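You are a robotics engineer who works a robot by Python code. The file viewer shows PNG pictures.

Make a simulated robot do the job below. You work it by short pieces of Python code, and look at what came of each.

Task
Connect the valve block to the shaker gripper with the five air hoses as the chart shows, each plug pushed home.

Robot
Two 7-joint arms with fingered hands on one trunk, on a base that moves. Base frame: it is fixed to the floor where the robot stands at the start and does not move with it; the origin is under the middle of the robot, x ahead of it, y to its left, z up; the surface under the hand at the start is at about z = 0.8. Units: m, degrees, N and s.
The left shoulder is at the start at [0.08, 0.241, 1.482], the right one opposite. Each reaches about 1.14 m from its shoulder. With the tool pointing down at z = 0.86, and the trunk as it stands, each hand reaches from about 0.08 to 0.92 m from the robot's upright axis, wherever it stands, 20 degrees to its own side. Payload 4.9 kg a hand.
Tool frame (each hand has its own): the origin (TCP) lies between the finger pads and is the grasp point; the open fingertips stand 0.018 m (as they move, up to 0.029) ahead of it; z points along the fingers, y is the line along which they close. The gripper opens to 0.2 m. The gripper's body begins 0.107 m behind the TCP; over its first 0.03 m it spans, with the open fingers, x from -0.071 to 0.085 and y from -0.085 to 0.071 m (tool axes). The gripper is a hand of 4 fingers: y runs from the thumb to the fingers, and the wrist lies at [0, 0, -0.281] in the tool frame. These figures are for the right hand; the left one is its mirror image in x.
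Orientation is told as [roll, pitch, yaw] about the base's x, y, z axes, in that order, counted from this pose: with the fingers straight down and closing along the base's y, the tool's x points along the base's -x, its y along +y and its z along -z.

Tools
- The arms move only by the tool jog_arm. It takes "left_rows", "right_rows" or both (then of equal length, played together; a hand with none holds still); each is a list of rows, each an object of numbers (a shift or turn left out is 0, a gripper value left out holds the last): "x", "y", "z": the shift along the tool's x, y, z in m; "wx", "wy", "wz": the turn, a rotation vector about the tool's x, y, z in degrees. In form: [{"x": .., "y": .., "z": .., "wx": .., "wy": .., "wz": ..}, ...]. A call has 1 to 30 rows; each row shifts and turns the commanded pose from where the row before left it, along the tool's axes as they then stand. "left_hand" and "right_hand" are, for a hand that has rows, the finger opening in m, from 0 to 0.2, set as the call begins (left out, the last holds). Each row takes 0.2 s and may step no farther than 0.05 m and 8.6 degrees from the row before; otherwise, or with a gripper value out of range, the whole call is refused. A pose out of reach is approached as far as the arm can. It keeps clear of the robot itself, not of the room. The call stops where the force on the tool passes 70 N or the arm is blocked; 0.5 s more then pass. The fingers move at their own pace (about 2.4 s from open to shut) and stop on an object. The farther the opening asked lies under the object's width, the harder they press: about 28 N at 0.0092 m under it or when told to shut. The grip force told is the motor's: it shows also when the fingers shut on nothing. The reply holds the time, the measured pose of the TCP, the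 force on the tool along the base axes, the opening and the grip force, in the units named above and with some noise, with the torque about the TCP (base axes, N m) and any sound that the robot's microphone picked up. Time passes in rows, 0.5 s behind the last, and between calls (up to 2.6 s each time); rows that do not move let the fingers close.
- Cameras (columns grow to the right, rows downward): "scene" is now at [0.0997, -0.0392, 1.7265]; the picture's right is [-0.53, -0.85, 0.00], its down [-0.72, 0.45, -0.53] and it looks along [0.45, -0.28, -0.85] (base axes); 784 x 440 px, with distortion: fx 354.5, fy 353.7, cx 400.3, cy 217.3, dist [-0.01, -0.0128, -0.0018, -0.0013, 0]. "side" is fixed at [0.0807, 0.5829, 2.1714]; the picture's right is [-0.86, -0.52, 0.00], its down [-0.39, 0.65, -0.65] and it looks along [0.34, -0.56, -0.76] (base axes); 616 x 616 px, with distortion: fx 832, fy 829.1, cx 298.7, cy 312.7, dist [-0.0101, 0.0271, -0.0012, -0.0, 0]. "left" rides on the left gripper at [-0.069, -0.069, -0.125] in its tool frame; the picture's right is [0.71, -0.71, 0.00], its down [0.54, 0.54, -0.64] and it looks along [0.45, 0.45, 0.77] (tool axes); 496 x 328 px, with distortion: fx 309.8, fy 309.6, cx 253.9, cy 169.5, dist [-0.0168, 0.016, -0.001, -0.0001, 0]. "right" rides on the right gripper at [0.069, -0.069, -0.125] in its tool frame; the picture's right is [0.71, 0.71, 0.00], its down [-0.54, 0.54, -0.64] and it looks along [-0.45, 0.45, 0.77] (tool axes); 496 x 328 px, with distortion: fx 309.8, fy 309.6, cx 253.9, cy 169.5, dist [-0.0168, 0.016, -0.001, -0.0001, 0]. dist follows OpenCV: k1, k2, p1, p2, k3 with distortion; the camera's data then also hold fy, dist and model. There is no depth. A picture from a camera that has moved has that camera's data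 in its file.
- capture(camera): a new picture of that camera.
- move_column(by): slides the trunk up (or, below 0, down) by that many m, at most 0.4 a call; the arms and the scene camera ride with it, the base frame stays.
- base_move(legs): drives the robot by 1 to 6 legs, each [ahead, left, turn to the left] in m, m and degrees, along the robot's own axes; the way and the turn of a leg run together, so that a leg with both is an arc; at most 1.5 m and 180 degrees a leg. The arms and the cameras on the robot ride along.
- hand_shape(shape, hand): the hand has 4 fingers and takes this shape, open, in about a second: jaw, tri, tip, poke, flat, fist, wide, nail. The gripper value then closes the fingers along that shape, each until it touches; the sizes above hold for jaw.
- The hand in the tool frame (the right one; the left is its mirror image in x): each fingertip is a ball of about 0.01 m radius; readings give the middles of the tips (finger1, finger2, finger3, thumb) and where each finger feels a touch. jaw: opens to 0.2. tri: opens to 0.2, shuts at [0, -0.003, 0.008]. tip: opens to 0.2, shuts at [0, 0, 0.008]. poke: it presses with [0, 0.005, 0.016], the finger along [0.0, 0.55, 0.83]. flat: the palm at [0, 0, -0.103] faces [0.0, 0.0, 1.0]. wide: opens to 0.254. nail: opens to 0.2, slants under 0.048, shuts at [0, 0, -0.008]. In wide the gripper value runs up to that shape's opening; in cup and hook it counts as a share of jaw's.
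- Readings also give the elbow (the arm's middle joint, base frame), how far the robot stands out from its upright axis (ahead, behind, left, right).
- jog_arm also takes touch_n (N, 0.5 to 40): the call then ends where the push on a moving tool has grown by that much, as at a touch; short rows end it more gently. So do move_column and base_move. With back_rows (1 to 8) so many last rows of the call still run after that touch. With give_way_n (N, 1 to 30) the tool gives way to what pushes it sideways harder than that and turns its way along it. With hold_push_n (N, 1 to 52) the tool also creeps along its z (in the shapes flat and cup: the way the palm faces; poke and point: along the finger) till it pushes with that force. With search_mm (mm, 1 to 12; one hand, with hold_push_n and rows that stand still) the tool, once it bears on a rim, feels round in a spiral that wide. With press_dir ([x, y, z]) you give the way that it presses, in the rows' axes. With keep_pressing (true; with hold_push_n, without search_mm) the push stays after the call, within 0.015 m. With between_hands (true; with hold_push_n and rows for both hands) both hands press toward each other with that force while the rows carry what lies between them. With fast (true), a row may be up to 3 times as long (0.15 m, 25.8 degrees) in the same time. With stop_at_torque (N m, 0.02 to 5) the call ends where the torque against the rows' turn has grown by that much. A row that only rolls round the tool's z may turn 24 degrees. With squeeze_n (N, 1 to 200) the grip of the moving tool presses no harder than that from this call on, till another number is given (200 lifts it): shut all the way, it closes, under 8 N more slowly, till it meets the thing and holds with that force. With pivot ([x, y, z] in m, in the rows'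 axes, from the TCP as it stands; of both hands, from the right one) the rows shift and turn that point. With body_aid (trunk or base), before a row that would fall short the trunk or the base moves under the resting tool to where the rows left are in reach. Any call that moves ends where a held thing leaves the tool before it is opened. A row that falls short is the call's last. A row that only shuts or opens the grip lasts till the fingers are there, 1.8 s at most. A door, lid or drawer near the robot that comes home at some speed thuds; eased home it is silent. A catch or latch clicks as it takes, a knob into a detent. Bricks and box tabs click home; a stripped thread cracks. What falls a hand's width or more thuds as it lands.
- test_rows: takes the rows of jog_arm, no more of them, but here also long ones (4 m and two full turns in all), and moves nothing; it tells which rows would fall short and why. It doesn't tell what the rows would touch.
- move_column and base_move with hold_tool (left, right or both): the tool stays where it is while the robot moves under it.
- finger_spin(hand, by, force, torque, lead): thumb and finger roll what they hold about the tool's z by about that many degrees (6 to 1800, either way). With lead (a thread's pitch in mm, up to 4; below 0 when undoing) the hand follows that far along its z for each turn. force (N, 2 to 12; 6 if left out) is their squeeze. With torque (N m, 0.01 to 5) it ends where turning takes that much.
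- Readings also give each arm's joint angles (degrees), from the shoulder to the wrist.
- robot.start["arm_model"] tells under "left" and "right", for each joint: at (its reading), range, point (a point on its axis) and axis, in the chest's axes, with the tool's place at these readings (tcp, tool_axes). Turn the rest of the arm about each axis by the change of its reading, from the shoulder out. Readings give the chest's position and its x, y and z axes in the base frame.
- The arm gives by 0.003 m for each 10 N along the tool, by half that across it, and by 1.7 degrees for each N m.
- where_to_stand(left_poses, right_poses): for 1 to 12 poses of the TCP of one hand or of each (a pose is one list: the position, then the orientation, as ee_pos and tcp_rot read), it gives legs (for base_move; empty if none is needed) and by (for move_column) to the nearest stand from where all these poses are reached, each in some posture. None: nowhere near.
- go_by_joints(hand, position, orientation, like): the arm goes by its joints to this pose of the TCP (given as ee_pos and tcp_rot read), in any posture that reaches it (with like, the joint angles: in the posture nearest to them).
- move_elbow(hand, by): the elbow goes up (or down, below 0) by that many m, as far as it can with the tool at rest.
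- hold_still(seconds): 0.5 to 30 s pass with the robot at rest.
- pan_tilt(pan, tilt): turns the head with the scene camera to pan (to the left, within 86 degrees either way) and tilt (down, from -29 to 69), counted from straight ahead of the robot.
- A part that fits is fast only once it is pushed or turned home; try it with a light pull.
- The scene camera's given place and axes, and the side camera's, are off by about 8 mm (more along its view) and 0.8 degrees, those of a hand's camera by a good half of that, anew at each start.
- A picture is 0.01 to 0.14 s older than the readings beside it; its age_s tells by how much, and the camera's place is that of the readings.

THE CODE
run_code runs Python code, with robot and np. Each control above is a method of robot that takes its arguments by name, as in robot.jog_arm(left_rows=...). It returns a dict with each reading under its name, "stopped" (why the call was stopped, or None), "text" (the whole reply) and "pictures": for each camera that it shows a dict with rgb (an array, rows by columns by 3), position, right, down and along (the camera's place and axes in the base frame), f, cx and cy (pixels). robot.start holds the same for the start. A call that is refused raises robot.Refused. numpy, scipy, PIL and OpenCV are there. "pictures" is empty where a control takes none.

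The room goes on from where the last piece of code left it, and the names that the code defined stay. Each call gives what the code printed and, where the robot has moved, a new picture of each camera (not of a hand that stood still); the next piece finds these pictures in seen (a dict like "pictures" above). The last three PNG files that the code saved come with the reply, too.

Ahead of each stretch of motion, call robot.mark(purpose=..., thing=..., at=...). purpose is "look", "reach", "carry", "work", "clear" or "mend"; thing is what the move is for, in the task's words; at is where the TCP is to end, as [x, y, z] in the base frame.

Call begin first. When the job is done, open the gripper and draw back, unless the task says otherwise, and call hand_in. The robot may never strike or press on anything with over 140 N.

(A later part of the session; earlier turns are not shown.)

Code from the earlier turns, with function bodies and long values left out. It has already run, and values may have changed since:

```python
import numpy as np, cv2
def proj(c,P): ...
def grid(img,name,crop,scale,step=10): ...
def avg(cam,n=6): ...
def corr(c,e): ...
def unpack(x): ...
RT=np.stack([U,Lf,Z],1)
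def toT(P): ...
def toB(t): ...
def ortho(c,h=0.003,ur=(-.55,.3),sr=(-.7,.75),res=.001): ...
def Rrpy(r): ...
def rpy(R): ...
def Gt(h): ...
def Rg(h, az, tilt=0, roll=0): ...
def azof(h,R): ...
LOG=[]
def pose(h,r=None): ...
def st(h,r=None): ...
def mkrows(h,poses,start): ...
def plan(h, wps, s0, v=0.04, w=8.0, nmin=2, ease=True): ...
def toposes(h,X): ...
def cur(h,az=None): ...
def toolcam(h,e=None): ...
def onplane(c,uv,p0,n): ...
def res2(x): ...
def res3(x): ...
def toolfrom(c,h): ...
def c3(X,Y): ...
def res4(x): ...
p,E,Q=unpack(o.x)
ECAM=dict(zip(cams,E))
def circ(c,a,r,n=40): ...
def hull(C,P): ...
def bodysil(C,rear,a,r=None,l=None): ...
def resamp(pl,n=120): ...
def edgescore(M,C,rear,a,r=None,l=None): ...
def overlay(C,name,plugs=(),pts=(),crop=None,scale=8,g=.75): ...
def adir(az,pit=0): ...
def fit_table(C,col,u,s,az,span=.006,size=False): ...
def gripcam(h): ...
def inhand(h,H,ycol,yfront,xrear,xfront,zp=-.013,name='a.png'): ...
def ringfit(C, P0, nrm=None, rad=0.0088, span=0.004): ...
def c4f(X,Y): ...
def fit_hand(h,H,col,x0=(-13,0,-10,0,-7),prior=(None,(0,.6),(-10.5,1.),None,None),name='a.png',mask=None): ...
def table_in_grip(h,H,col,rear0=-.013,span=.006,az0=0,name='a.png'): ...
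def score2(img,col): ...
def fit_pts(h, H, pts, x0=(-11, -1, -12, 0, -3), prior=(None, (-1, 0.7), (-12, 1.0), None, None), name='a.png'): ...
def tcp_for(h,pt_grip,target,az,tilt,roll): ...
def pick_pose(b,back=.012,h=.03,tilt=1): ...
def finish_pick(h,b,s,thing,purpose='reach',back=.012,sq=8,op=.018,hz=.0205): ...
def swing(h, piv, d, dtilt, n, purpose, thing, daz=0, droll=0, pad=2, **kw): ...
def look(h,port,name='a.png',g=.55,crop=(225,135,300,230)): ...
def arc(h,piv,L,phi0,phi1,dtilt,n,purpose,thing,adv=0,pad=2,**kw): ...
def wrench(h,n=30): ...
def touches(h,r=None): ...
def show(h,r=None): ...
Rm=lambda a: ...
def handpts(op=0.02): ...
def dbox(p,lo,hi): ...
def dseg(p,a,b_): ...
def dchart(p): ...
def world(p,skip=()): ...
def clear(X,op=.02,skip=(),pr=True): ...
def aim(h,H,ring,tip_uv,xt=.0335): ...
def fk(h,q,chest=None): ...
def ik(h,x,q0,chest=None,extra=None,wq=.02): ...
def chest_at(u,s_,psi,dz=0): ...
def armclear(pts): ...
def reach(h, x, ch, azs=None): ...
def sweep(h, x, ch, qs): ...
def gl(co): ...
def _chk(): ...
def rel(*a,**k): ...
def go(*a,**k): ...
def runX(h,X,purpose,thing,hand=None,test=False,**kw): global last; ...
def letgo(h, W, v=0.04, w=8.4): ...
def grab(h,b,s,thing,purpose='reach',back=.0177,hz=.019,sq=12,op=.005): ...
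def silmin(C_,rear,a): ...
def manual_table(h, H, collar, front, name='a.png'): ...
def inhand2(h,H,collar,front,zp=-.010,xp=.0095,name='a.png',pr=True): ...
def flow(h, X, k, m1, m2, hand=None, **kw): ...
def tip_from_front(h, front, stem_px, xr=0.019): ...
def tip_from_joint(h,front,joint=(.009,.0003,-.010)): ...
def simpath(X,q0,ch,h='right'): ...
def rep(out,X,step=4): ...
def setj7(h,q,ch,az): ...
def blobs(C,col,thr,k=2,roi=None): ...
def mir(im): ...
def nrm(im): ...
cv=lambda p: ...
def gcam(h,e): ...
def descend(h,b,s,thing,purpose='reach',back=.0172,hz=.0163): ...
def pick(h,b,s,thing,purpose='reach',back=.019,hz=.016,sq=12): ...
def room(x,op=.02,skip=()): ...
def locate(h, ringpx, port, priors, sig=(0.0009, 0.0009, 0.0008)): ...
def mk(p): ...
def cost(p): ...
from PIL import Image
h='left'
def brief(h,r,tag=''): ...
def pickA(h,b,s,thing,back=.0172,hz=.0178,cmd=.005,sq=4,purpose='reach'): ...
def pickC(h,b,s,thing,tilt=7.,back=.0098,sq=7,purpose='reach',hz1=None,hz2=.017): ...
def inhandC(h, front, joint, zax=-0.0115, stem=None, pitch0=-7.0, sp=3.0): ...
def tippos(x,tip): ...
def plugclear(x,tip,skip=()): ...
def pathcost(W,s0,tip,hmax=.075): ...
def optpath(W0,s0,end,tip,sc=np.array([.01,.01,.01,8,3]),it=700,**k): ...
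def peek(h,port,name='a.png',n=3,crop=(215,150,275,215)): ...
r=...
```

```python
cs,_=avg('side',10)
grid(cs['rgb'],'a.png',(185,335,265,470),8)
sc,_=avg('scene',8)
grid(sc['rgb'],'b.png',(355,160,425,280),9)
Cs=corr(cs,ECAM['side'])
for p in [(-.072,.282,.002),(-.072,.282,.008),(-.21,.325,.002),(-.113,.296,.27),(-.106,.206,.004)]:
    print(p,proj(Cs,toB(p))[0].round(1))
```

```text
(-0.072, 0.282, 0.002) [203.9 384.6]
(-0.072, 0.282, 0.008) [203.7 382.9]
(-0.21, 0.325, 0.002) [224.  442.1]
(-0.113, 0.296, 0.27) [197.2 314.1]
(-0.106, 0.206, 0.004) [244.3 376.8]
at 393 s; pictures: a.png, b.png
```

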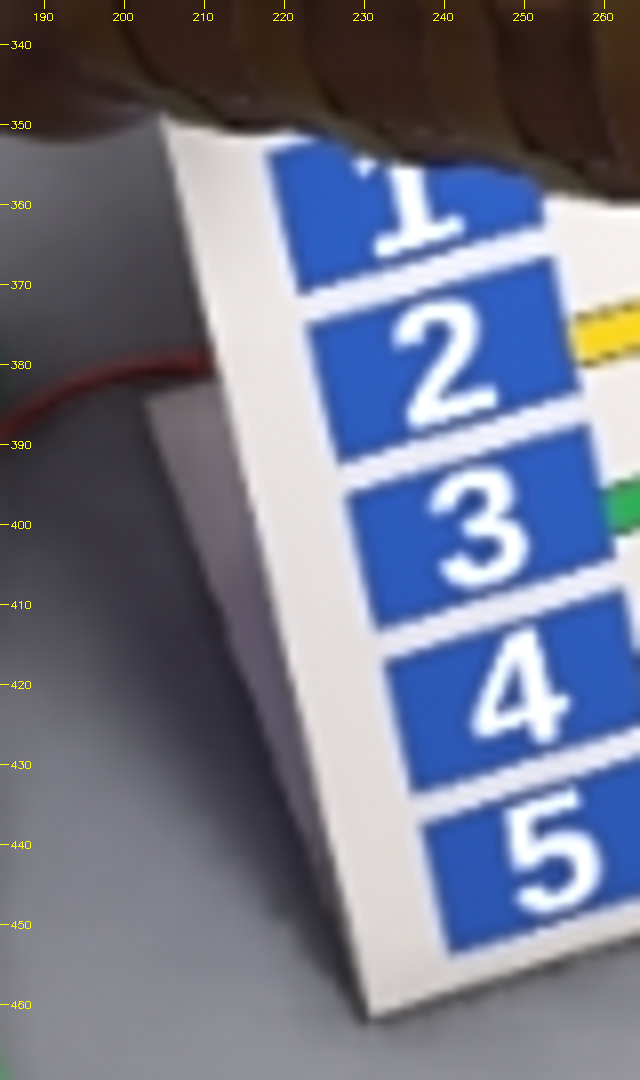

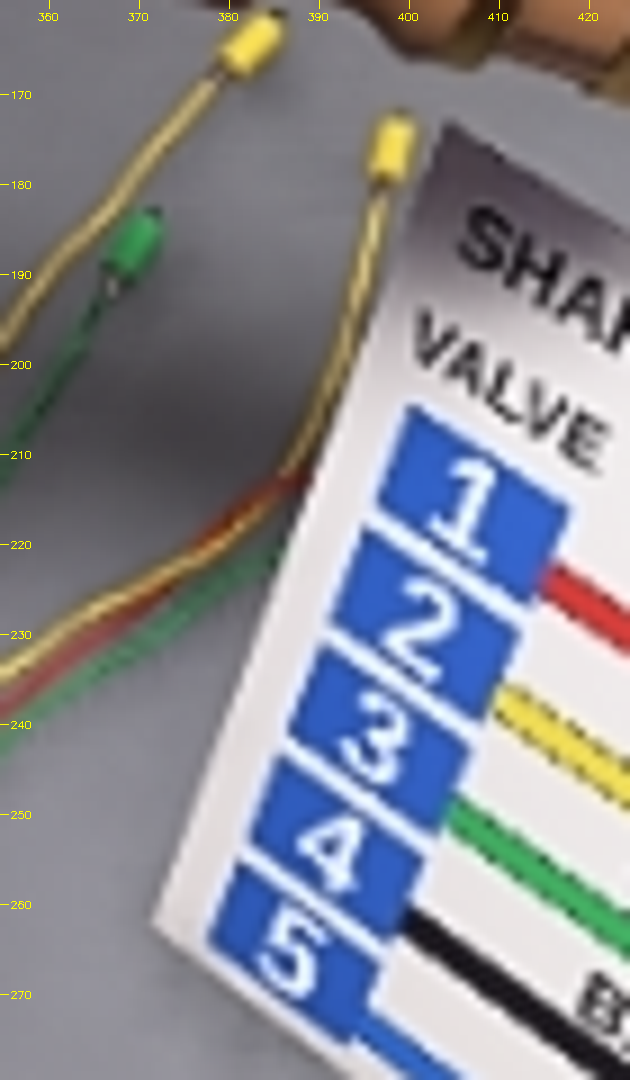

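```python
for i,r in enumerate(LOG):
    if r['stopped']: print(i,r['time_s'],r['stopped'][:110])
for i in [71,72,91,92,96,97,98,99,100,101,102,103,113,114,115]:
    brief('right',LOG[i],str(i))
print(LOG[146]['text'][:200])
```

```text
2 7.2 stopped in row 8 (right hand): the force on the tool changed by as much as was asked; the commanded pose now l
6 15.3 stopped in row 6 (right hand): the held thing left the tool; the commanded pose is now the measured one
15 35.9 stopped in row 9 (right hand): the force on the tool changed by as much as was asked; the commanded pose now l
22 50.4 stopped in row 6 (right hand): the held thing left the tool; the commanded pose is now the measured one
31 65.7 stopped in row 4 (right hand): the held thing left the tool; the commanded pose is now the measured one
35 74.3 stopped in row 1 (right hand): the held thing left the tool; the commanded pose is now the measured one
63 120.4 stopped in row 5 (right hand): the held thing left the tool; the commanded pose is now the measured one
93 179.0 stopped in row 17 (right hand): the held thing left the tool; the commanded pose is now the measured one
136 266.7 stopped in row 4 (left hand): the held thing left the tool; the commanded pose is now the measured one
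145 290.0 stopped in row 3 (left hand): the held thing left the tool; the commanded pose is now the measured one
146 291.3 stopped in row 3 (left hand): the held thing left the tool; the commanded pose is now the measured one
173 334.1 stopped in row 4 (left hand): the held thing left the tool; the commanded pose is now the measured one
184 363.5 stopped in row 1 (left hand): the held thing left the tool; the commanded pose is now the measured one
185 364.4 stopped in row 3 (left hand): the held thing left the tool; the commanded pose is now the measured one
188 368.1 stopped in row 3 (left hand): the held thing left the tool; the commanded pose is now the measured one
71 137.1 u-78.0 s-98.1 h22.3 az36 ti0 F [ 0.  -0.6  4.6] op 0.0 g 7.7 [[-4, 5, -10], [11, 8, -8], [8, -9, -8], [-6, -5, -10]] [None, None, None, None]  
72 138.2 u-78.0 s-96.7 h34.5 az33 ti0 F [-0.  -0.2 -1. ] op 0.0 g 8.2 [[-4, 5, -13], [10, 8, -8], [9, -8, -8], [-6, -5, -10]] [None, None, None, None]  
91 171.8 u-200.9 s-370.2 h17.1 az152 ti0 F [ 0.4 -1.1  2. ] op 0.0125 g 6.9 [[-7, 8, -6], [9, 10, -4], [8, -8, -6], [-8, -8, -6]] [None, [6, 5, -8], None, None]  
92 174.6 u-234.9 s-311.4 h35.8 az92 ti0 F [-0.1 -0.5 -0.4] op 0.0071 g 4.6 [[-6, 8, -7], [9, 10, -6], [8, -6, -7], [-7, -7, -7]] [None, None, None, None]  
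96 183.7 u-129.8 s-248.0 h21.1 az41 ti0 F [0.6 0.6 0.1] op 0.0077 g 3.4 [[-9, 11, -8], [9, 11, -7], [6, -8, -7], [-8, -8, -7]] [None, [12, 4, -10], [7, -5, -9], None]  
97 184.5 u-129.8 s-248.0 h21.1 az41 ti0 F [0.1 0.7 1.1] op 0.0065 g 5.8 [[-8, 10, -8], [8, 9, -7], [6, -8, -7], [-9, -8, -8]] [None, [11, 3, -10], [6, -6, -9], None]  
98 186.5 u-116.3 s-256.0 h41.5 az20 ti7 F [ 0.2 -0.   0. ] op 0.007 g 4.9 [[-8, 10, -8], [8, 9, -7], [6, -8, -7], [-8, -8, -7]] [None, [10, 4, -10], [7, -6, -9], None]  
99 188.4 u-72.8 s-268.7 h57.7 az6 ti13 F [ 0.1 -0.1 -0.6] op 0.007 g 5.0 [[-8, 10, -8], [8, 9, -7], [6, -8, -7], [-8, -8, -7]] [None, [10, 3, -9], [6, -5, -8], None]  
100 189.4 u-60.4 s-268.0 h59.0 az6 ti13 F [-3.1  0.2 -0.2] op 0.007 g 6.6 [[-8, 10, -8], [8, 9, -7], [6, -8, -7], [-8, -8, -7]] [None, [11, 4, -10], [8, -5, -9], None]  
101 190.8 u-55.4 s-265.9 h57.6 az6 ti13 F [-6.5 -0.7  0.4] op 0.0055 g 11.8 [[-9, 8, -7], [7, 10, -7], [5, -8, -7], [-7, -8, -8]] [None, [9, 5, -10], [5, -6, -9], None]  
102 191.9 u-51.9 s-266.3 h59.1 az6 ti13 F [-12.4   0.3   0.3] op 0.0056 g 15.3 [[-10, 7, -9], [6, 10, -7], [4, -7, -7], [-7, -8, -7]] [None, [7, 3, -10], None, None]  
103 193.2 u-46.9 s-267.3 h58.7 az6 ti13 F [-14.9   0.   -0.2] op 0.0055 g 18.3 [[-10, 6, -7], [5, 10, -7], [4, -7, -7], [-7, -8, -7]] [None, [7, 3, -9], None, None] snap 
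113 221.2 u-217.0 s-481.5 h17.7 az147 ti-0 F [ 2.3 -0.1  7. ] op 0.0096 g 7.6 [[-8, 9, -8], [7, 8, -6], [7, -8, -6], [-9, -9, -7]] [[-6, 8, -16], [8, 4, -9], [9, -3, -9], [-8, -10, -17]]  
114 221.9 u-217.3 s-481.8 h17.8 az147 ti-0 F [ 0.7 -1.4  7.1] op 0.0084 g 11.7 [[-7, 8, -8], [6, 8, -6], [5, -7, -6], [-9, -9, -7]] [[-5, 6, -15], None, None, [-6, -10, -14]]  
115 224.9 u-265.6 s-389.9 h37.6 az95 ti6 F [-0.2  0.1  0. ] op 0.0056 g 11.5 [[-8, 8, -8], [6, 8, -6], [6, -7, -6], [-8, -8, -7]] [None, None, None, None]  
time_s: 291.3
left_ee_pos: [0.5511, 0.038, 0.8199]
left_tcp_rot: [0.1, 0.1, 22.6]
left_force: [-0.7, -0.4, 1.8]
left_moment: [0.0, -0.01, -0.01]
left_opening: 0.0064
left_gripper_force: 12.7
left_shap
at 393 s; pictures: none, as the robot has not moved
```

```python
H=peek(h,'v1',n=2,crop=(215,140,275,210))
for u_,ti in [(-.0365,14),(-.033,17),(-.031,19),(-.029,21),(-.027,23)]:
    d=clear(np.array([u_,.075,.059,0,ti,0]),.02,pr=False);print(u_,ti,round(d['valve'][0]*1e3,1),d['valve'][1],round(d['chart'][0]*1e3))
```

```text
ring [-0.0014  0.0754  0.0512] r 7.47 px [245.6 184.5] score 0.06
tool [-0.0371  0.0754  0.0594]
-0.0365 14 -0.1 FRmiddle 31
-0.033 17 -1.1 FRmiddle 33
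-0.031 19 -1.7 FRmiddle 30
-0.029 21 -2.7 FRmiddle 24
-0.027 23 -3.7 FRmiddle 17
at 396 s; pictures: a.png
```

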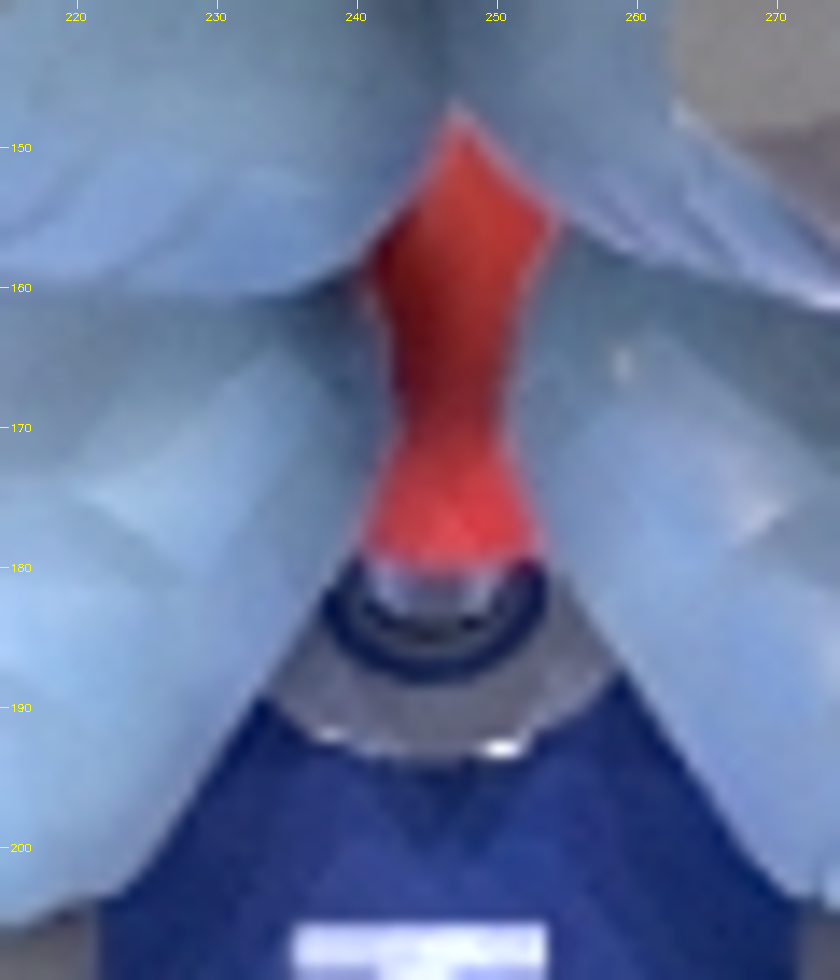

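```python
for az in (0,-15,-30,-45,-60,-75,-90):
    print('az',az)
    for s_ in (.0,.02,.04,.06,.08):
        print('  s',s_,[int(round(room([u_,s_,.018,az,0,0],.025)*1e3)) for u_ in (-.13,-.12,-.11,-.10,-.09,-.08,-.07,-.06)])
C=corr(H,ECAM[h])
Image.fromarray(np.uint8(np.clip(H['rgb'],0,255))).resize((992,656),Image.LANCZOS).save('c.png')
```

```text
az 0
  s 0.0 [-5, -1, -1, 2, 8, 15, 15, 5]
  s 0.02 [-10, -1, 7, 16, 24, 25, 15, 5]
  s 0.04 [-15, -6, 2, 11, 19, 25, 15, 5]
  s 0.06 [-20, -11, -3, 6, 14, 22, 15, 5]
  s 0.08 [-24, -16, -8, 1, 9, 17, 15, 5]
az -15
  s 0.0 [-8, 0, 8, 17, 25, 15, 5, -5]
  s 0.02 [-13, -5, 3, 12, 20, 15, 5, -5]
  s 0.04 [-18, -10, -2, 7, 15, 15, 5, -5]
  s 0.06 [-23, -15, -7, 2, 10, 15, 5, -5]
  s 0.08 [-28, -20, -12, -3, 5, 14, 7, -1]
az -30
  s 0.0 [-6, 3, 11, 19, 19, 9, -1, -11]
  s 0.02 [-11, -2, 6, 14, 19, 9, -1, -11]
  s 0.04 [-16, -7, 1, 9, 18, 9, -1, -11]
  s 0.06 [-21, -12, -4, 4, 13, 9, -1, -11]
  s 0.08 [-26, -17, -9, -1, 8, 9, -1, -11]
az -45
  s 0.0 [3, 11, 20, 27, 17, 7, -3, -13]
  s 0.02 [-2, 6, 15, 23, 17, 7, -3, -13]
  s 0.04 [-7, 1, 10, 18, 17, 7, -3, -13]
  s 0.06 [-12, -4, 5, 13, 17, 7, -3, -13]
  s 0.08 [-17, -9, 0, 8, 17, 7, -3, -13]
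az -60
  s 0.0 [17, 24, 32, 28, 18, 8, -2, -12]
  s 0.02 [12, 21, 29, 28, 18, 8, -2, -12]
  s 0.04 [8, 16, 24, 28, 18, 8, -2, -12]
  s 0.06 [3, 11, 19, 28, 18, 8, -2, -12]
  s 0.08 [-2, 6, 14, 20, 18, 8, -2, -12]
az -75
  s 0.0 [19, 28, 38, 34, 24, 14, 4, -6]
  s 0.02 [17, 27, 37, 34, 24, 14, 4, -6]
  s 0.04 [12, 21, 31, 34, 24, 14, 4, -6]
  s 0.06 [6, 16, 25, 33, 24, 14, 4, -6]
  s 0.08 [0, 9, 11, 15, 21, 14, 4, -6]
az -90
  s 0.0 [7, 16, 26, 35, 33, 23, 13, 3]
  s 0.02 [8, 17, 26, 35, 33, 23, 13, 3]
  s 0.04 [12, 21, 31, 41, 33, 23, 13, 3]
  s 0.06 [6, 16, 25, 35, 33, 23, 13, 3]
  s 0.08 [0, 10, 20, 29, 33, 23, 13, 3]
at 396 s; pictures: c.png
```

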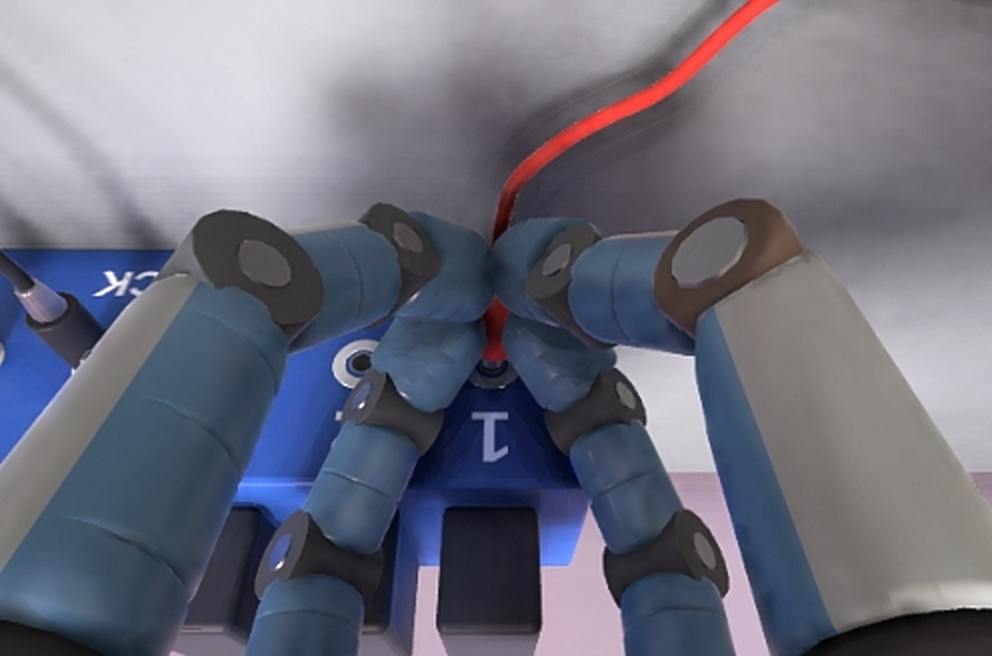

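```python
s0=st(h)
W=[[-.050,.075,.056,0,12,0],[-.070,.068,.038,-8,5,0],[-.088,.050,.032,-40,3,0],[-.093,.030,.0225,-75,7,0]]
X=plan(h,W,s0,v=.012,w=7.5)
print([round(room(x,.02)*1e3) for x in X],len(X))
print(runX(h,X,'mend','red plug',test=True))
```

```text
[3, 11, 13, 12, 9, 7, 7, 9, 13, 19, 21, 24, 27, 29, 29] 15
every row is in reach
left fingertips at the last pose, as now bent (base frame): [[0.629, -0.385, 0.817], [0.624, -0.401, 0.817], [0.648, -0.405, 0.818], [0.647, -0.387, 0.816]]
at 398 s; pictures: scene, side
```

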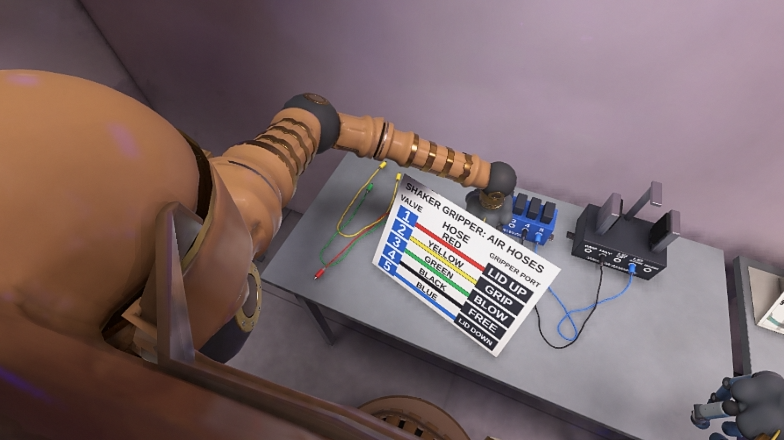

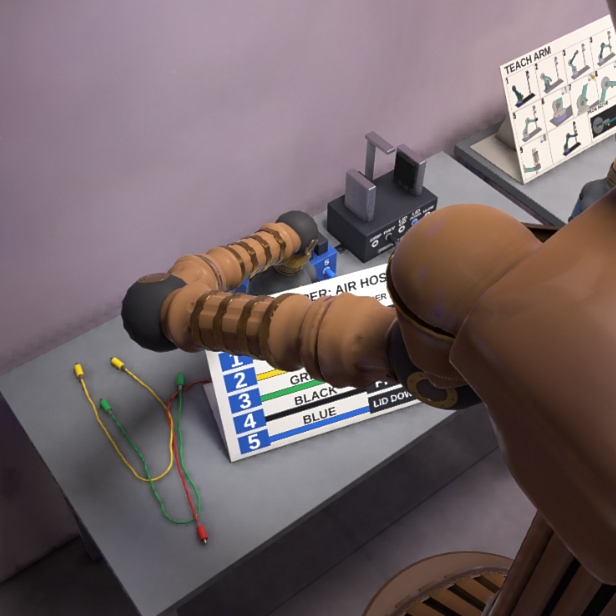

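```python
W=[[-.050,.075,.056,0,12,0],[-.066,.066,.038,-8,5,0],[-.083,.046,.032,-40,3,0],[-.093,.030,.0225,-75,7,0]]
X=plan(h,W,s0,v=.012,w=7.5)
print([round(room(x,.02)*1e3) for x in X],len(X))
r=runX(h,X,'mend','red plug');brief(h,r)
H,_=avg(h,1)
Image.fromarray(np.uint8(np.clip(H['rgb'],0,255))).resize((992,656),Image.LANCZOS).save('c.png')
```

```text
[3, 11, 14, 11, 11, 11, 11, 12, 13, 16, 19, 22, 26, 28, 29] 15
left T [-0.0354  0.0756  0.06    0.5273 14.1067 -0.0345] F(T) [-0.3 -0.3 -0.2]  M [-0.02 -0.01  0.  ] open 0.0201 grip 7.3
  j [36.6, 67.7, -112.7, 90.2, 51.0, -65.3, 33.2] elbow [-0.261  0.425  0.495] stopped stopped in row 2 (left hand): the held thing left the tool; the commanded pose is now the measured one t 400.1 
  tips [[-8.8, -7.6, -3.5], [7.6, -12.2, -5.6], [8.1, 12.6, -4.8], [-10.0, 9.8, -5.3]]
  touch [None, [6.8, -6.6, -12.6], [8.3, 7.9, -14.6], None]
   stopped in row 2 (left hand) the held thing left the tool; the commanded pose is now the measured one
 400.1 u-35.4 s75.6 h60.0 az1 ti14 F [-0.3 -0.3 -0.2] op 0.0201 g 7.3 [[-9, -8, -4], [8, -12, -6], [8, 13, -5], [-10, 10, -5]] [None, [7, -7, -13], [8, 8, -15], None]  stopped in row 2 (left hand): the held thing left the tool; the commanded pose is now the measured one
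at 401 s; pictures: scene, side, c.png
```

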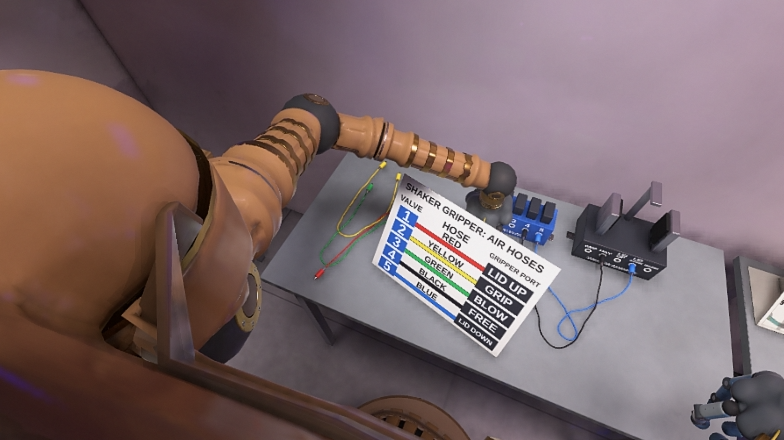

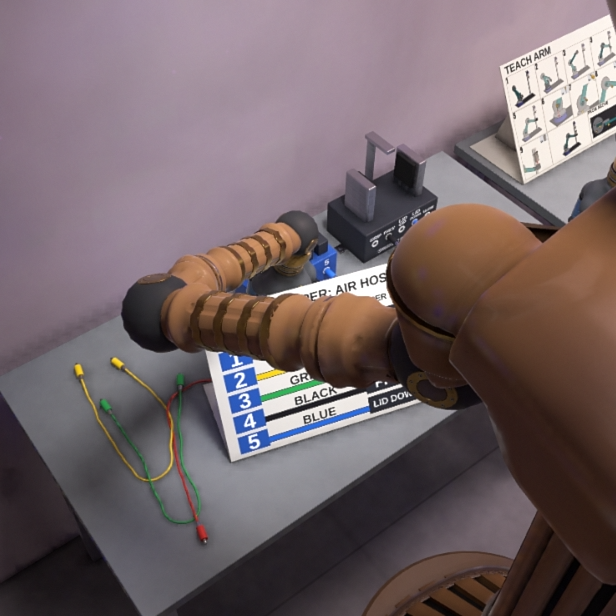

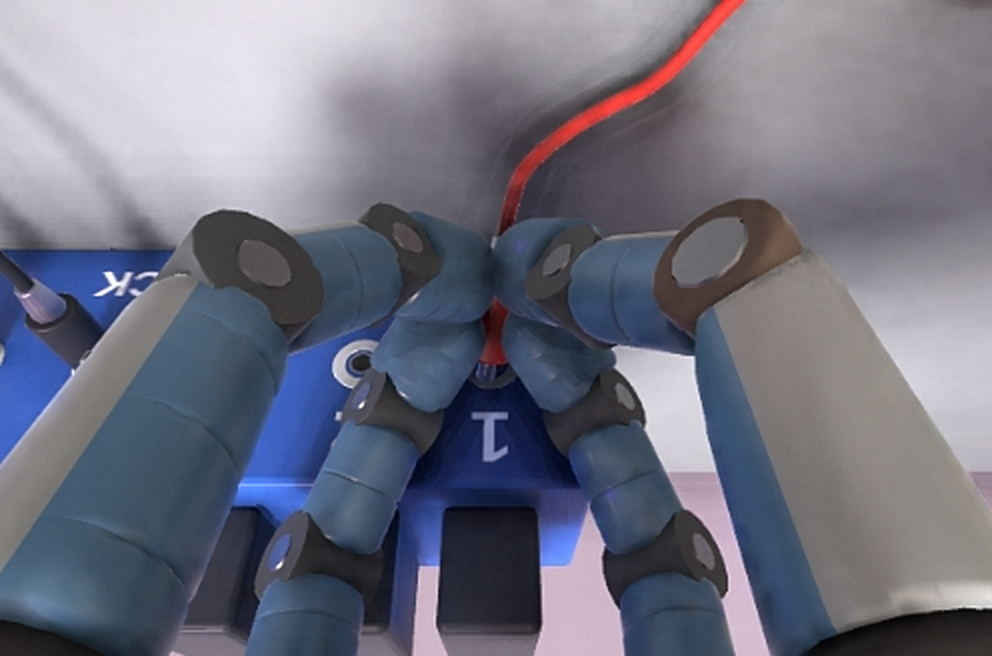

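```python
H=peek(h,'v1',n=2,crop=(215,110,275,210))
```

```text
ring [-0.0014  0.0754  0.0511] r 7.27 px [245.5 184.6] score 0.048
tool [-0.0372  0.0754  0.0594]
at 404 s; pictures: a.png
```

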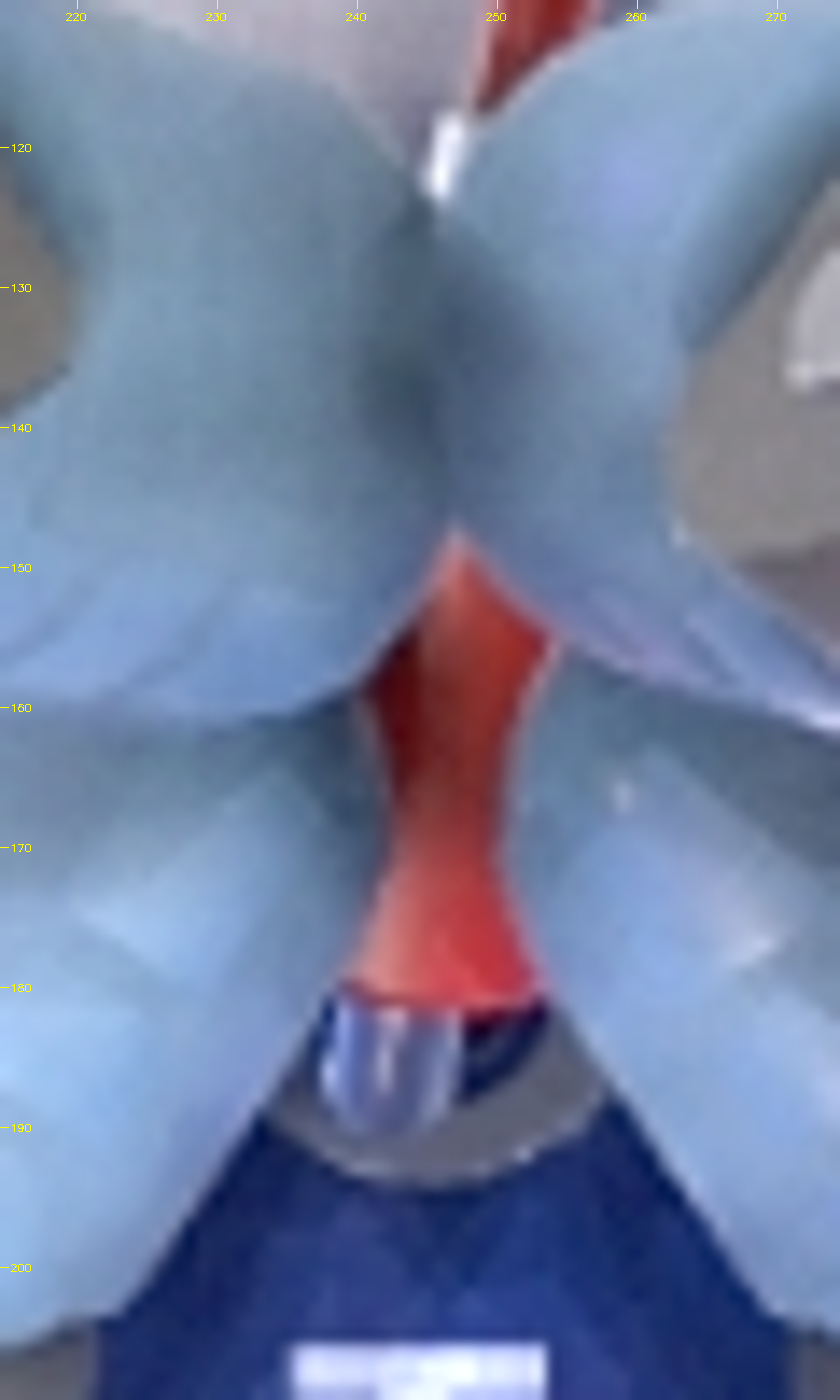

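```python
s0=st(h)
W=[[-.050,.074,.053,0,12,0],[-.066,.066,.036,-8,5,0],[-.083,.046,.030,-40,3,0],[-.093,.030,.0235,-75,2,0]]
X=plan(h,W,s0,v=.012,w=7.5)
r=runX(h,X,'mend','red plug');brief(h,r)
```

```text
left T [ -0.0948   0.0292   0.0245 -75.0248   2.1919   0.2126] F(T) [1.1 0.7 1.6]  M [-0.01 -0.03  0.01] open 0.0199 grip 7.4
  j [27.7, 71.6, -119.3, 83.4, 72.2, -57.8, -45.5] elbow [-0.237  0.372  0.522] stopped None t 407.4 
  tips [[-8.8, -7.6, -3.5], [6.9, -12.0, -6.1], [8.1, 12.6, -4.8], [-10.0, 9.8, -5.3]]
  touch [None, [7.5, -7.8, -13.6], [9.2, 7.5, -14.9], None]
 407.4 u-94.8 s29.2 h24.5 az-75 ti2 F [1.1 0.7 1.6] op 0.0199 g 7.4 [[-9, -8, -4], [7, -12, -6], [8, 13, -5], [-10, 10, -5]] [None, [8, -8, -14], [9, 8, -15], None]
at 408 s; pictures: scene, left, side
```

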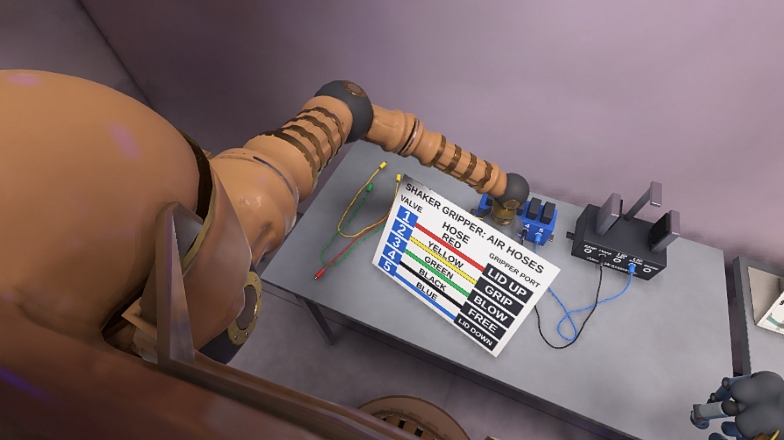

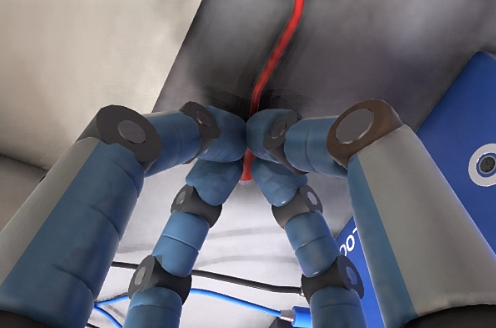

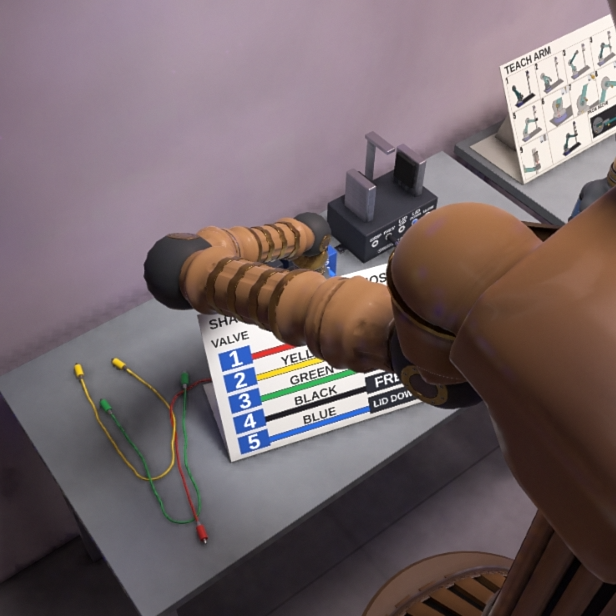

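```python
s0=st(h);a=adir(s0[3])
r=rel(h,[[0,0,0],[0,0,.002],[-a[0]*.004,-a[1]*.004,.006,0,-1],[-a[0]*.009,-a[1]*.009,.005,0,-1.2],[-a[0]*.007,-a[1]*.007,.002]],'mend','red plug',hand=.025,quiet=True);brief(h,r)
Hl,_=avg('left',4)
b,c,s=table_in_grip(h,Hl,'red',rear0=.017,span=.008)
```

```text
409.4 u-99.4 s49.3 h37.8 az-75 ti0 F [-0.7 -0.2  0.5] op 0.0254 g 0.0 [[-15, -16, -9], [15, -16, -8], [15, 16, -8], [-16, 15, -8]] [None, None, None, None]  
plug rear u,s,az [-93.05  36.68 -82.73] score 0.162
tool [ -0.0993   0.0496   0.0402 -74.725    0.0142  -0.1886] centre in grip frame [ 26.9   0.9 -31.2] yaw -8.0
at 409 s; pictures: scene, left, side, a.png
```

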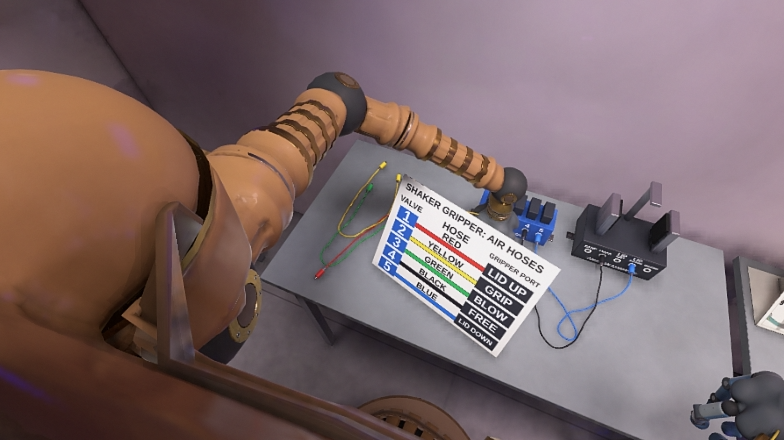

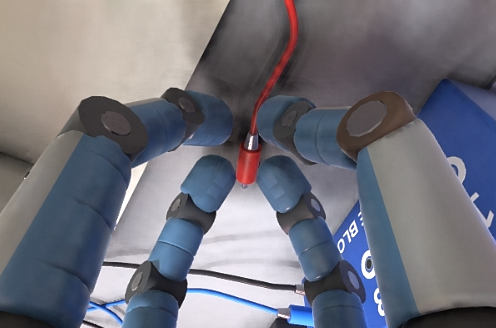

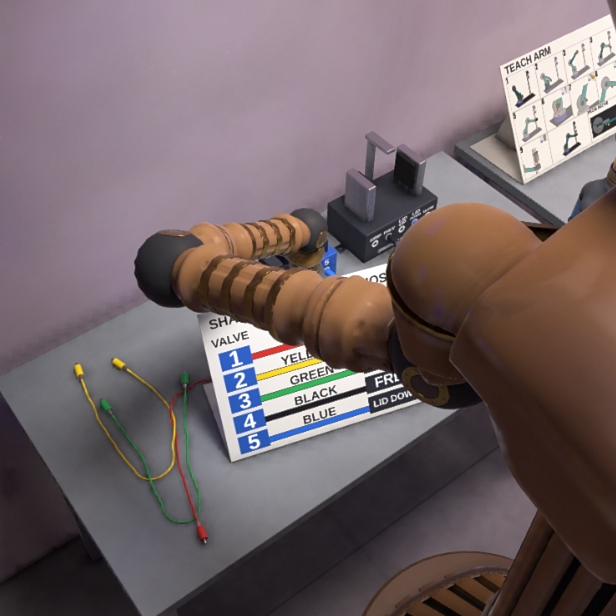

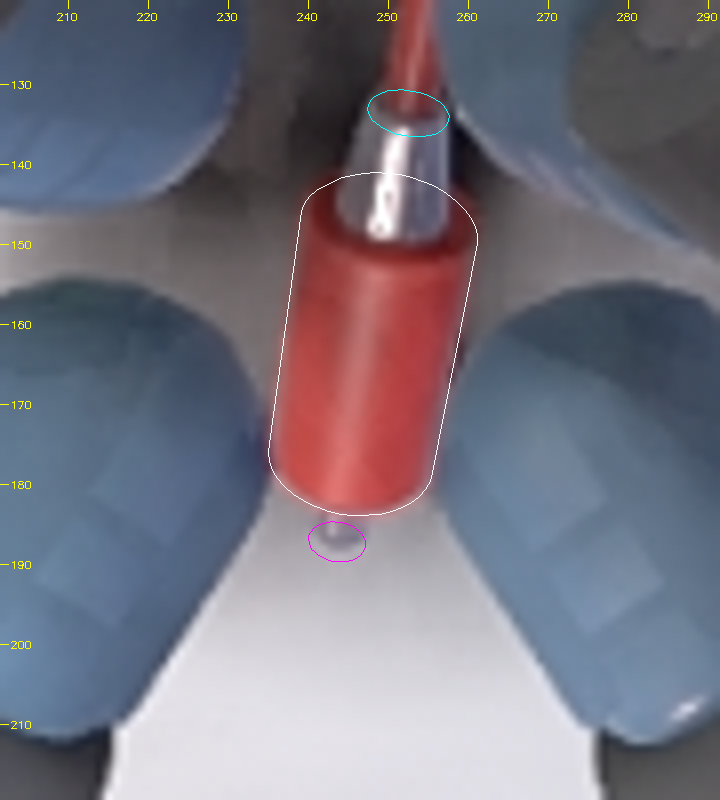

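```python
def pickA(h,b,s,thing,back=.0172,hz=.0166,cmd=.004,sq=12,sq2=22,purpose='reach',tilt=.7,lift=.02):
    t=np.array([b[0],b[1],0])-adir(b[2])*back;d=np.r_[t[:2]-s[:2],hz-s[2]];da=(b[2]-s[3]+180)%360-180
    n=max(3,int(np.ceil(abs(d[2])/.008)));w=np.array([.6,.4]+[0]*(n-2));v=np.r_[np.ones(n-1),.6];v=v/v.sum()
    brief(h,rel(h,[[d[0]*k,d[1]*k,d[2]*j,da*k,(tilt-s[4])*k,-s[5]*k] for k,j in zip(w,v)],purpose,thing,quiet=True),'down')
    r=rel(h,[[0,0,0]]*2,purpose,thing,hand=cmd,squeeze_n=sq,quiet=True);brief(h,r,'pinch')
    if r[h+'_gripper_force']<2: return False
    r=rel(h,[[0,0,0]]*2,purpose,thing,hand=0.,squeeze_n=sq2,quiet=True);brief(h,r,'shut')
    if r[h+'_opening']<.003: return False
    for k in range(3):
        left=.018+lift-st(h)[2]
        if left<.004: break
        stp=[];z=0
        for e in (.002,.003,.005,.006,.006,.006):
            e=min(e,left-z)
            if e>1e-4: stp.append([0,0,e]);z+=e
        r=rel(h,stp,'carry',thing,quiet=True);brief(h,r,'lift')
        if r[h+'_opening']<.003: return False
        if not r['stopped']: break
    return True
b=(b[0]-adir(b[2])[0]*.0004,b[1]-adir(b[2])[1]*.0004,b[2])
ok=pickA(h,b,s,'red plug',purpose='mend');print(ok)
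Hl2,_=avg('left',2)
grid(Hl2['rgb'],'b.png',(205,110,290,240),8)
```

```text
down 410.4 u-93.2 s53.4 h18.8 az-83 ti0 F [-1.3  3.  12.1] op 0.0257 g 0.0 [[-15, -16, -9], [15, -16, -8], [15, 16, -8], [-16, 15, -8]] [[-15, -14, -19], [13, -16, -18], [13, 17, -18], [-18, 14, -19]]  
pinch 411.3 u-92.4 s52.3 h19.0 az-83 ti1 F [-0.3 -2.9 13.6] op 0.0086 g 6.9 [[-10, -9, -8], [10, -12, -7], [11, 12, -9], [-9, 8, -8]] [[-12, -5, -17], [9, -10, -18], [10, 8, -18], None]  
shut 412.6 u-93.5 s53.4 h16.4 az-83 ti0 F [0.5 0.1 8.6] op 0.0068 g 17.2 [[-7, -8, -6], [6, -7, -6], [6, 7, -6], [-7, 7, -6]] [None, None, None, None]  
lift 414.3 u-94.5 s53.6 h36.0 az-83 ti0 F [-0.4  0.4 -0.1] op 0.0072 g 10.1 [[-7, -8, -6], [6, -7, -6], [6, 7, -6], [-7, 7, -6]] [None, None, None, None]  
True
at 414 s; pictures: scene, left, side, b.png
```

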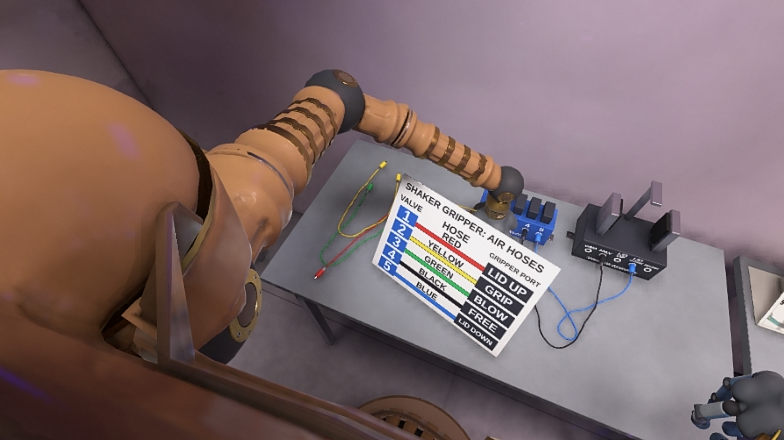

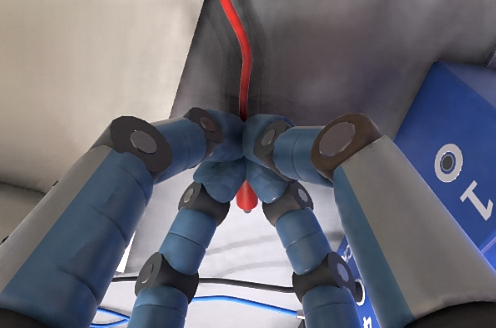

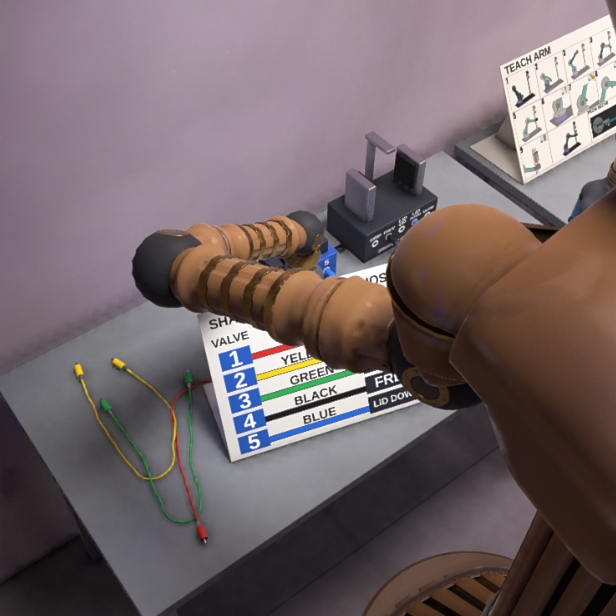

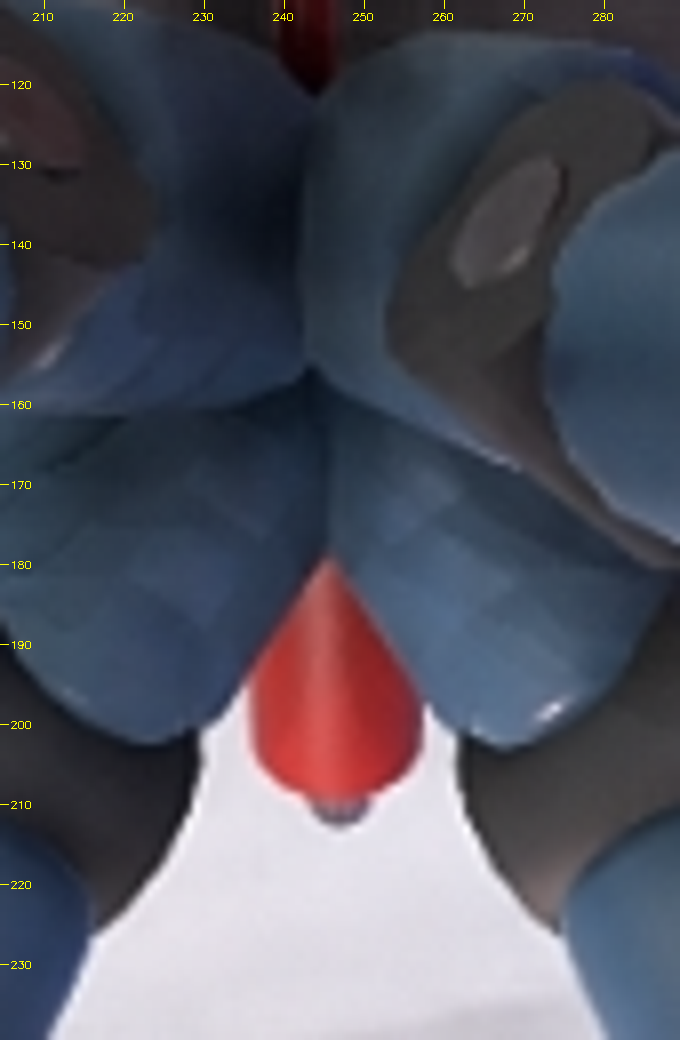

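```python
for xr in (.019,.022): tip,yw,pt=tip_from_front(h,(246.6,209.8),2.8,xr=xr)
tip,yw,pt=tip_from_front(h,(246.6,209.8),2.8,xr=.021)
q=toT(Q['v1']);s0=st(h)
pre=np.array(tcp_for(h,tip,q+[-.010,0,.0005],-yw,7,0));print(pre.round(4))
W=[[-.090,.056,.042,-55,1,0],[-.080,.066,.054,-22,3,0],list(pre)]
X=plan(h,W,s0,v=.012,w=6.5)
print([round(room(x,.015)*1e3) for x in X],len(X));print([tuple((tippos(x,tip)*1e3).round().astype(int).tolist()) for x in X])
```

```text
rear [ 19.    0.3 -12.3] yaw -0.2 pitch -2.2 tip [ 54.    0.2 -13.7] px [246.7 211.1]
rear [ 22.    0.2 -15.1] yaw -0.3 pitch -2.2 tip [ 57.    0.1 -16.4] px [246.7 211.1]
rear [ 21.    0.3 -14.2] yaw -0.2 pitch -2.2 tip [ 56.    0.1 -15.5] px [246.7 211.1]
[-0.0688  0.0743  0.0597  0.2472  7.      0.    ]
[32, 29, 25, 22, 19, 13, 8, 3, -1, -3, -4, -3, -1, 1, 2] 15
[(-85, -2, 21), (-79, 0, 22), (-72, 2, 24), (-65, 5, 25), (-58, 10, 27), (-52, 15, 29), (-45, 21, 32), (-39, 28, 35), (-34, 35, 38), (-28, 43, 41), (-24, 51, 43), (-19, 60, 46), (-15, 67, 49), (-12, 72, 50), (-11, 75, 51)]
at 414 s; pictures: none, as the robot has not moved
```

```python
pre=np.array(tcp_for(h,tip,q+[-.009,0,.0],-yw,3,0));print(pre.round(4))
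W=[[-.090,.053,.042,-55,0,0],[-.078,.060,.054,-24,0,0],list(pre)]
X=plan(h,W,s0,v=.012,w=6.5)
rm=[round(room(x,.015)*1e3) for x in X];print(rm,len(X));print([tuple((tippos(x,tip)*1e3).round().astype(int).tolist()) for x in X])
if min(rm)>=7:
    r=runX(h,X,'carry','red plug');brief(h,r)
    H=peek(h,'v1',crop=(215,175,275,240))
```

```text
[-0.0671  0.0743  0.0632  0.2472  3.      0.    ]
[32, 29, 25, 22, 19, 16, 11, 7, 5, 4, 3, 3, 3, 4, 5] 15
[(-85, -2, 21), (-79, -1, 22), (-72, 1, 23), (-65, 4, 25), (-59, 7, 26), (-52, 11, 28), (-45, 16, 31), (-38, 23, 33), (-32, 30, 36), (-26, 38, 39), (-21, 47, 41), (-17, 56, 45), (-13, 65, 48), (-11, 72, 50), (-10, 75, 51)]
at 414 s; pictures: none, as the robot has not moved
```

```python
clear(pre,.015)
pre=np.array(tcp_for(h,tip,q+[-.008,0,.0],-yw,0,0));print(pre.round(4));clear(pre,.015)
W=[[-.090,.053,.042,-55,0,0],[-.076,.058,.054,-25,-1,0],list(pre)]
X=plan(h,W,s0,v=.012,w=6.5)
rm=[round(room(x,.015)*1e3) for x in X];print(rm,len(X));print([tuple((tippos(x,tip)*1e3).round().astype(int).tolist()) for x in X])
if min(rm)>=7:
    r=runX(h,X,'carry','red plug');brief(h,r)
    H=peek(h,'v1',crop=(215,175,275,240))
```

```text
{'valve': (np.float64(21.6), 'FRmiddle', 0), 'chart': (np.float64(10.9), 'cam', 0)}
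[-0.0653  0.0743  0.0661  0.2472  0.      0.    ]
{'valve': (np.float64(18.6), 'FRmiddle', 0), 'chart': (np.float64(14.0), 'cam', 0)}
[32, 29, 25, 22, 19, 16, 12, 10, 8, 7, 6, 6, 7, 8, 8] 15
[(-85, -2, 21), (-79, -1, 22), (-72, 1, 23), (-65, 4, 25), (-59, 7, 26), (-52, 11, 28), (-44, 16, 30), (-37, 22, 33), (-30, 29, 35), (-24, 36, 38), (-19, 45, 41), (-15, 55, 44), (-12, 65, 47), (-10, 71, 50), (-9, 75, 51)]
at 414 s; pictures: none, as the robot has not moved
```

```python
r=runX(h,X,'carry','red plug');brief(h,r)
H=peek(h,'v1',crop=(215,175,275,240))
```

```text
left T [-0.066   0.0743  0.0658  0.3999 -0.1414 -0.    ] F(T) [-0.2  0.5  0. ]  M [-0.02 -0.01  0.01] open 0.0058 grip 22.3
  j [34.0, 70.1, -111.3, 84.9, 70.5, -68.1, 22.9] elbow [-0.248  0.41   0.516] stopped None t 417.7 
  tips [[-6.4, -6.6, -6.7], [4.8, -5.9, -6.1], [6.6, 6.9, -5.9], [-6.1, 5.4, -6.3]]
  touch [None, None, None, None]
 417.7 u-66.0 s74.3 h65.8 az0 ti-0 F [-0.2  0.5  0. ] op 0.0058 g 22.3 [[-6, -7, -7], [5, -6, -6], [7, 7, -6], [-6, 5, -6]] [None, None, None, None]  
ring [-0.0014  0.0747  0.0495] r 9.18 px [247.9 219. ] score 0.209
tool [-0.0672  0.0736  0.0665]
at 418 s; pictures: scene, left, side, a.png
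```

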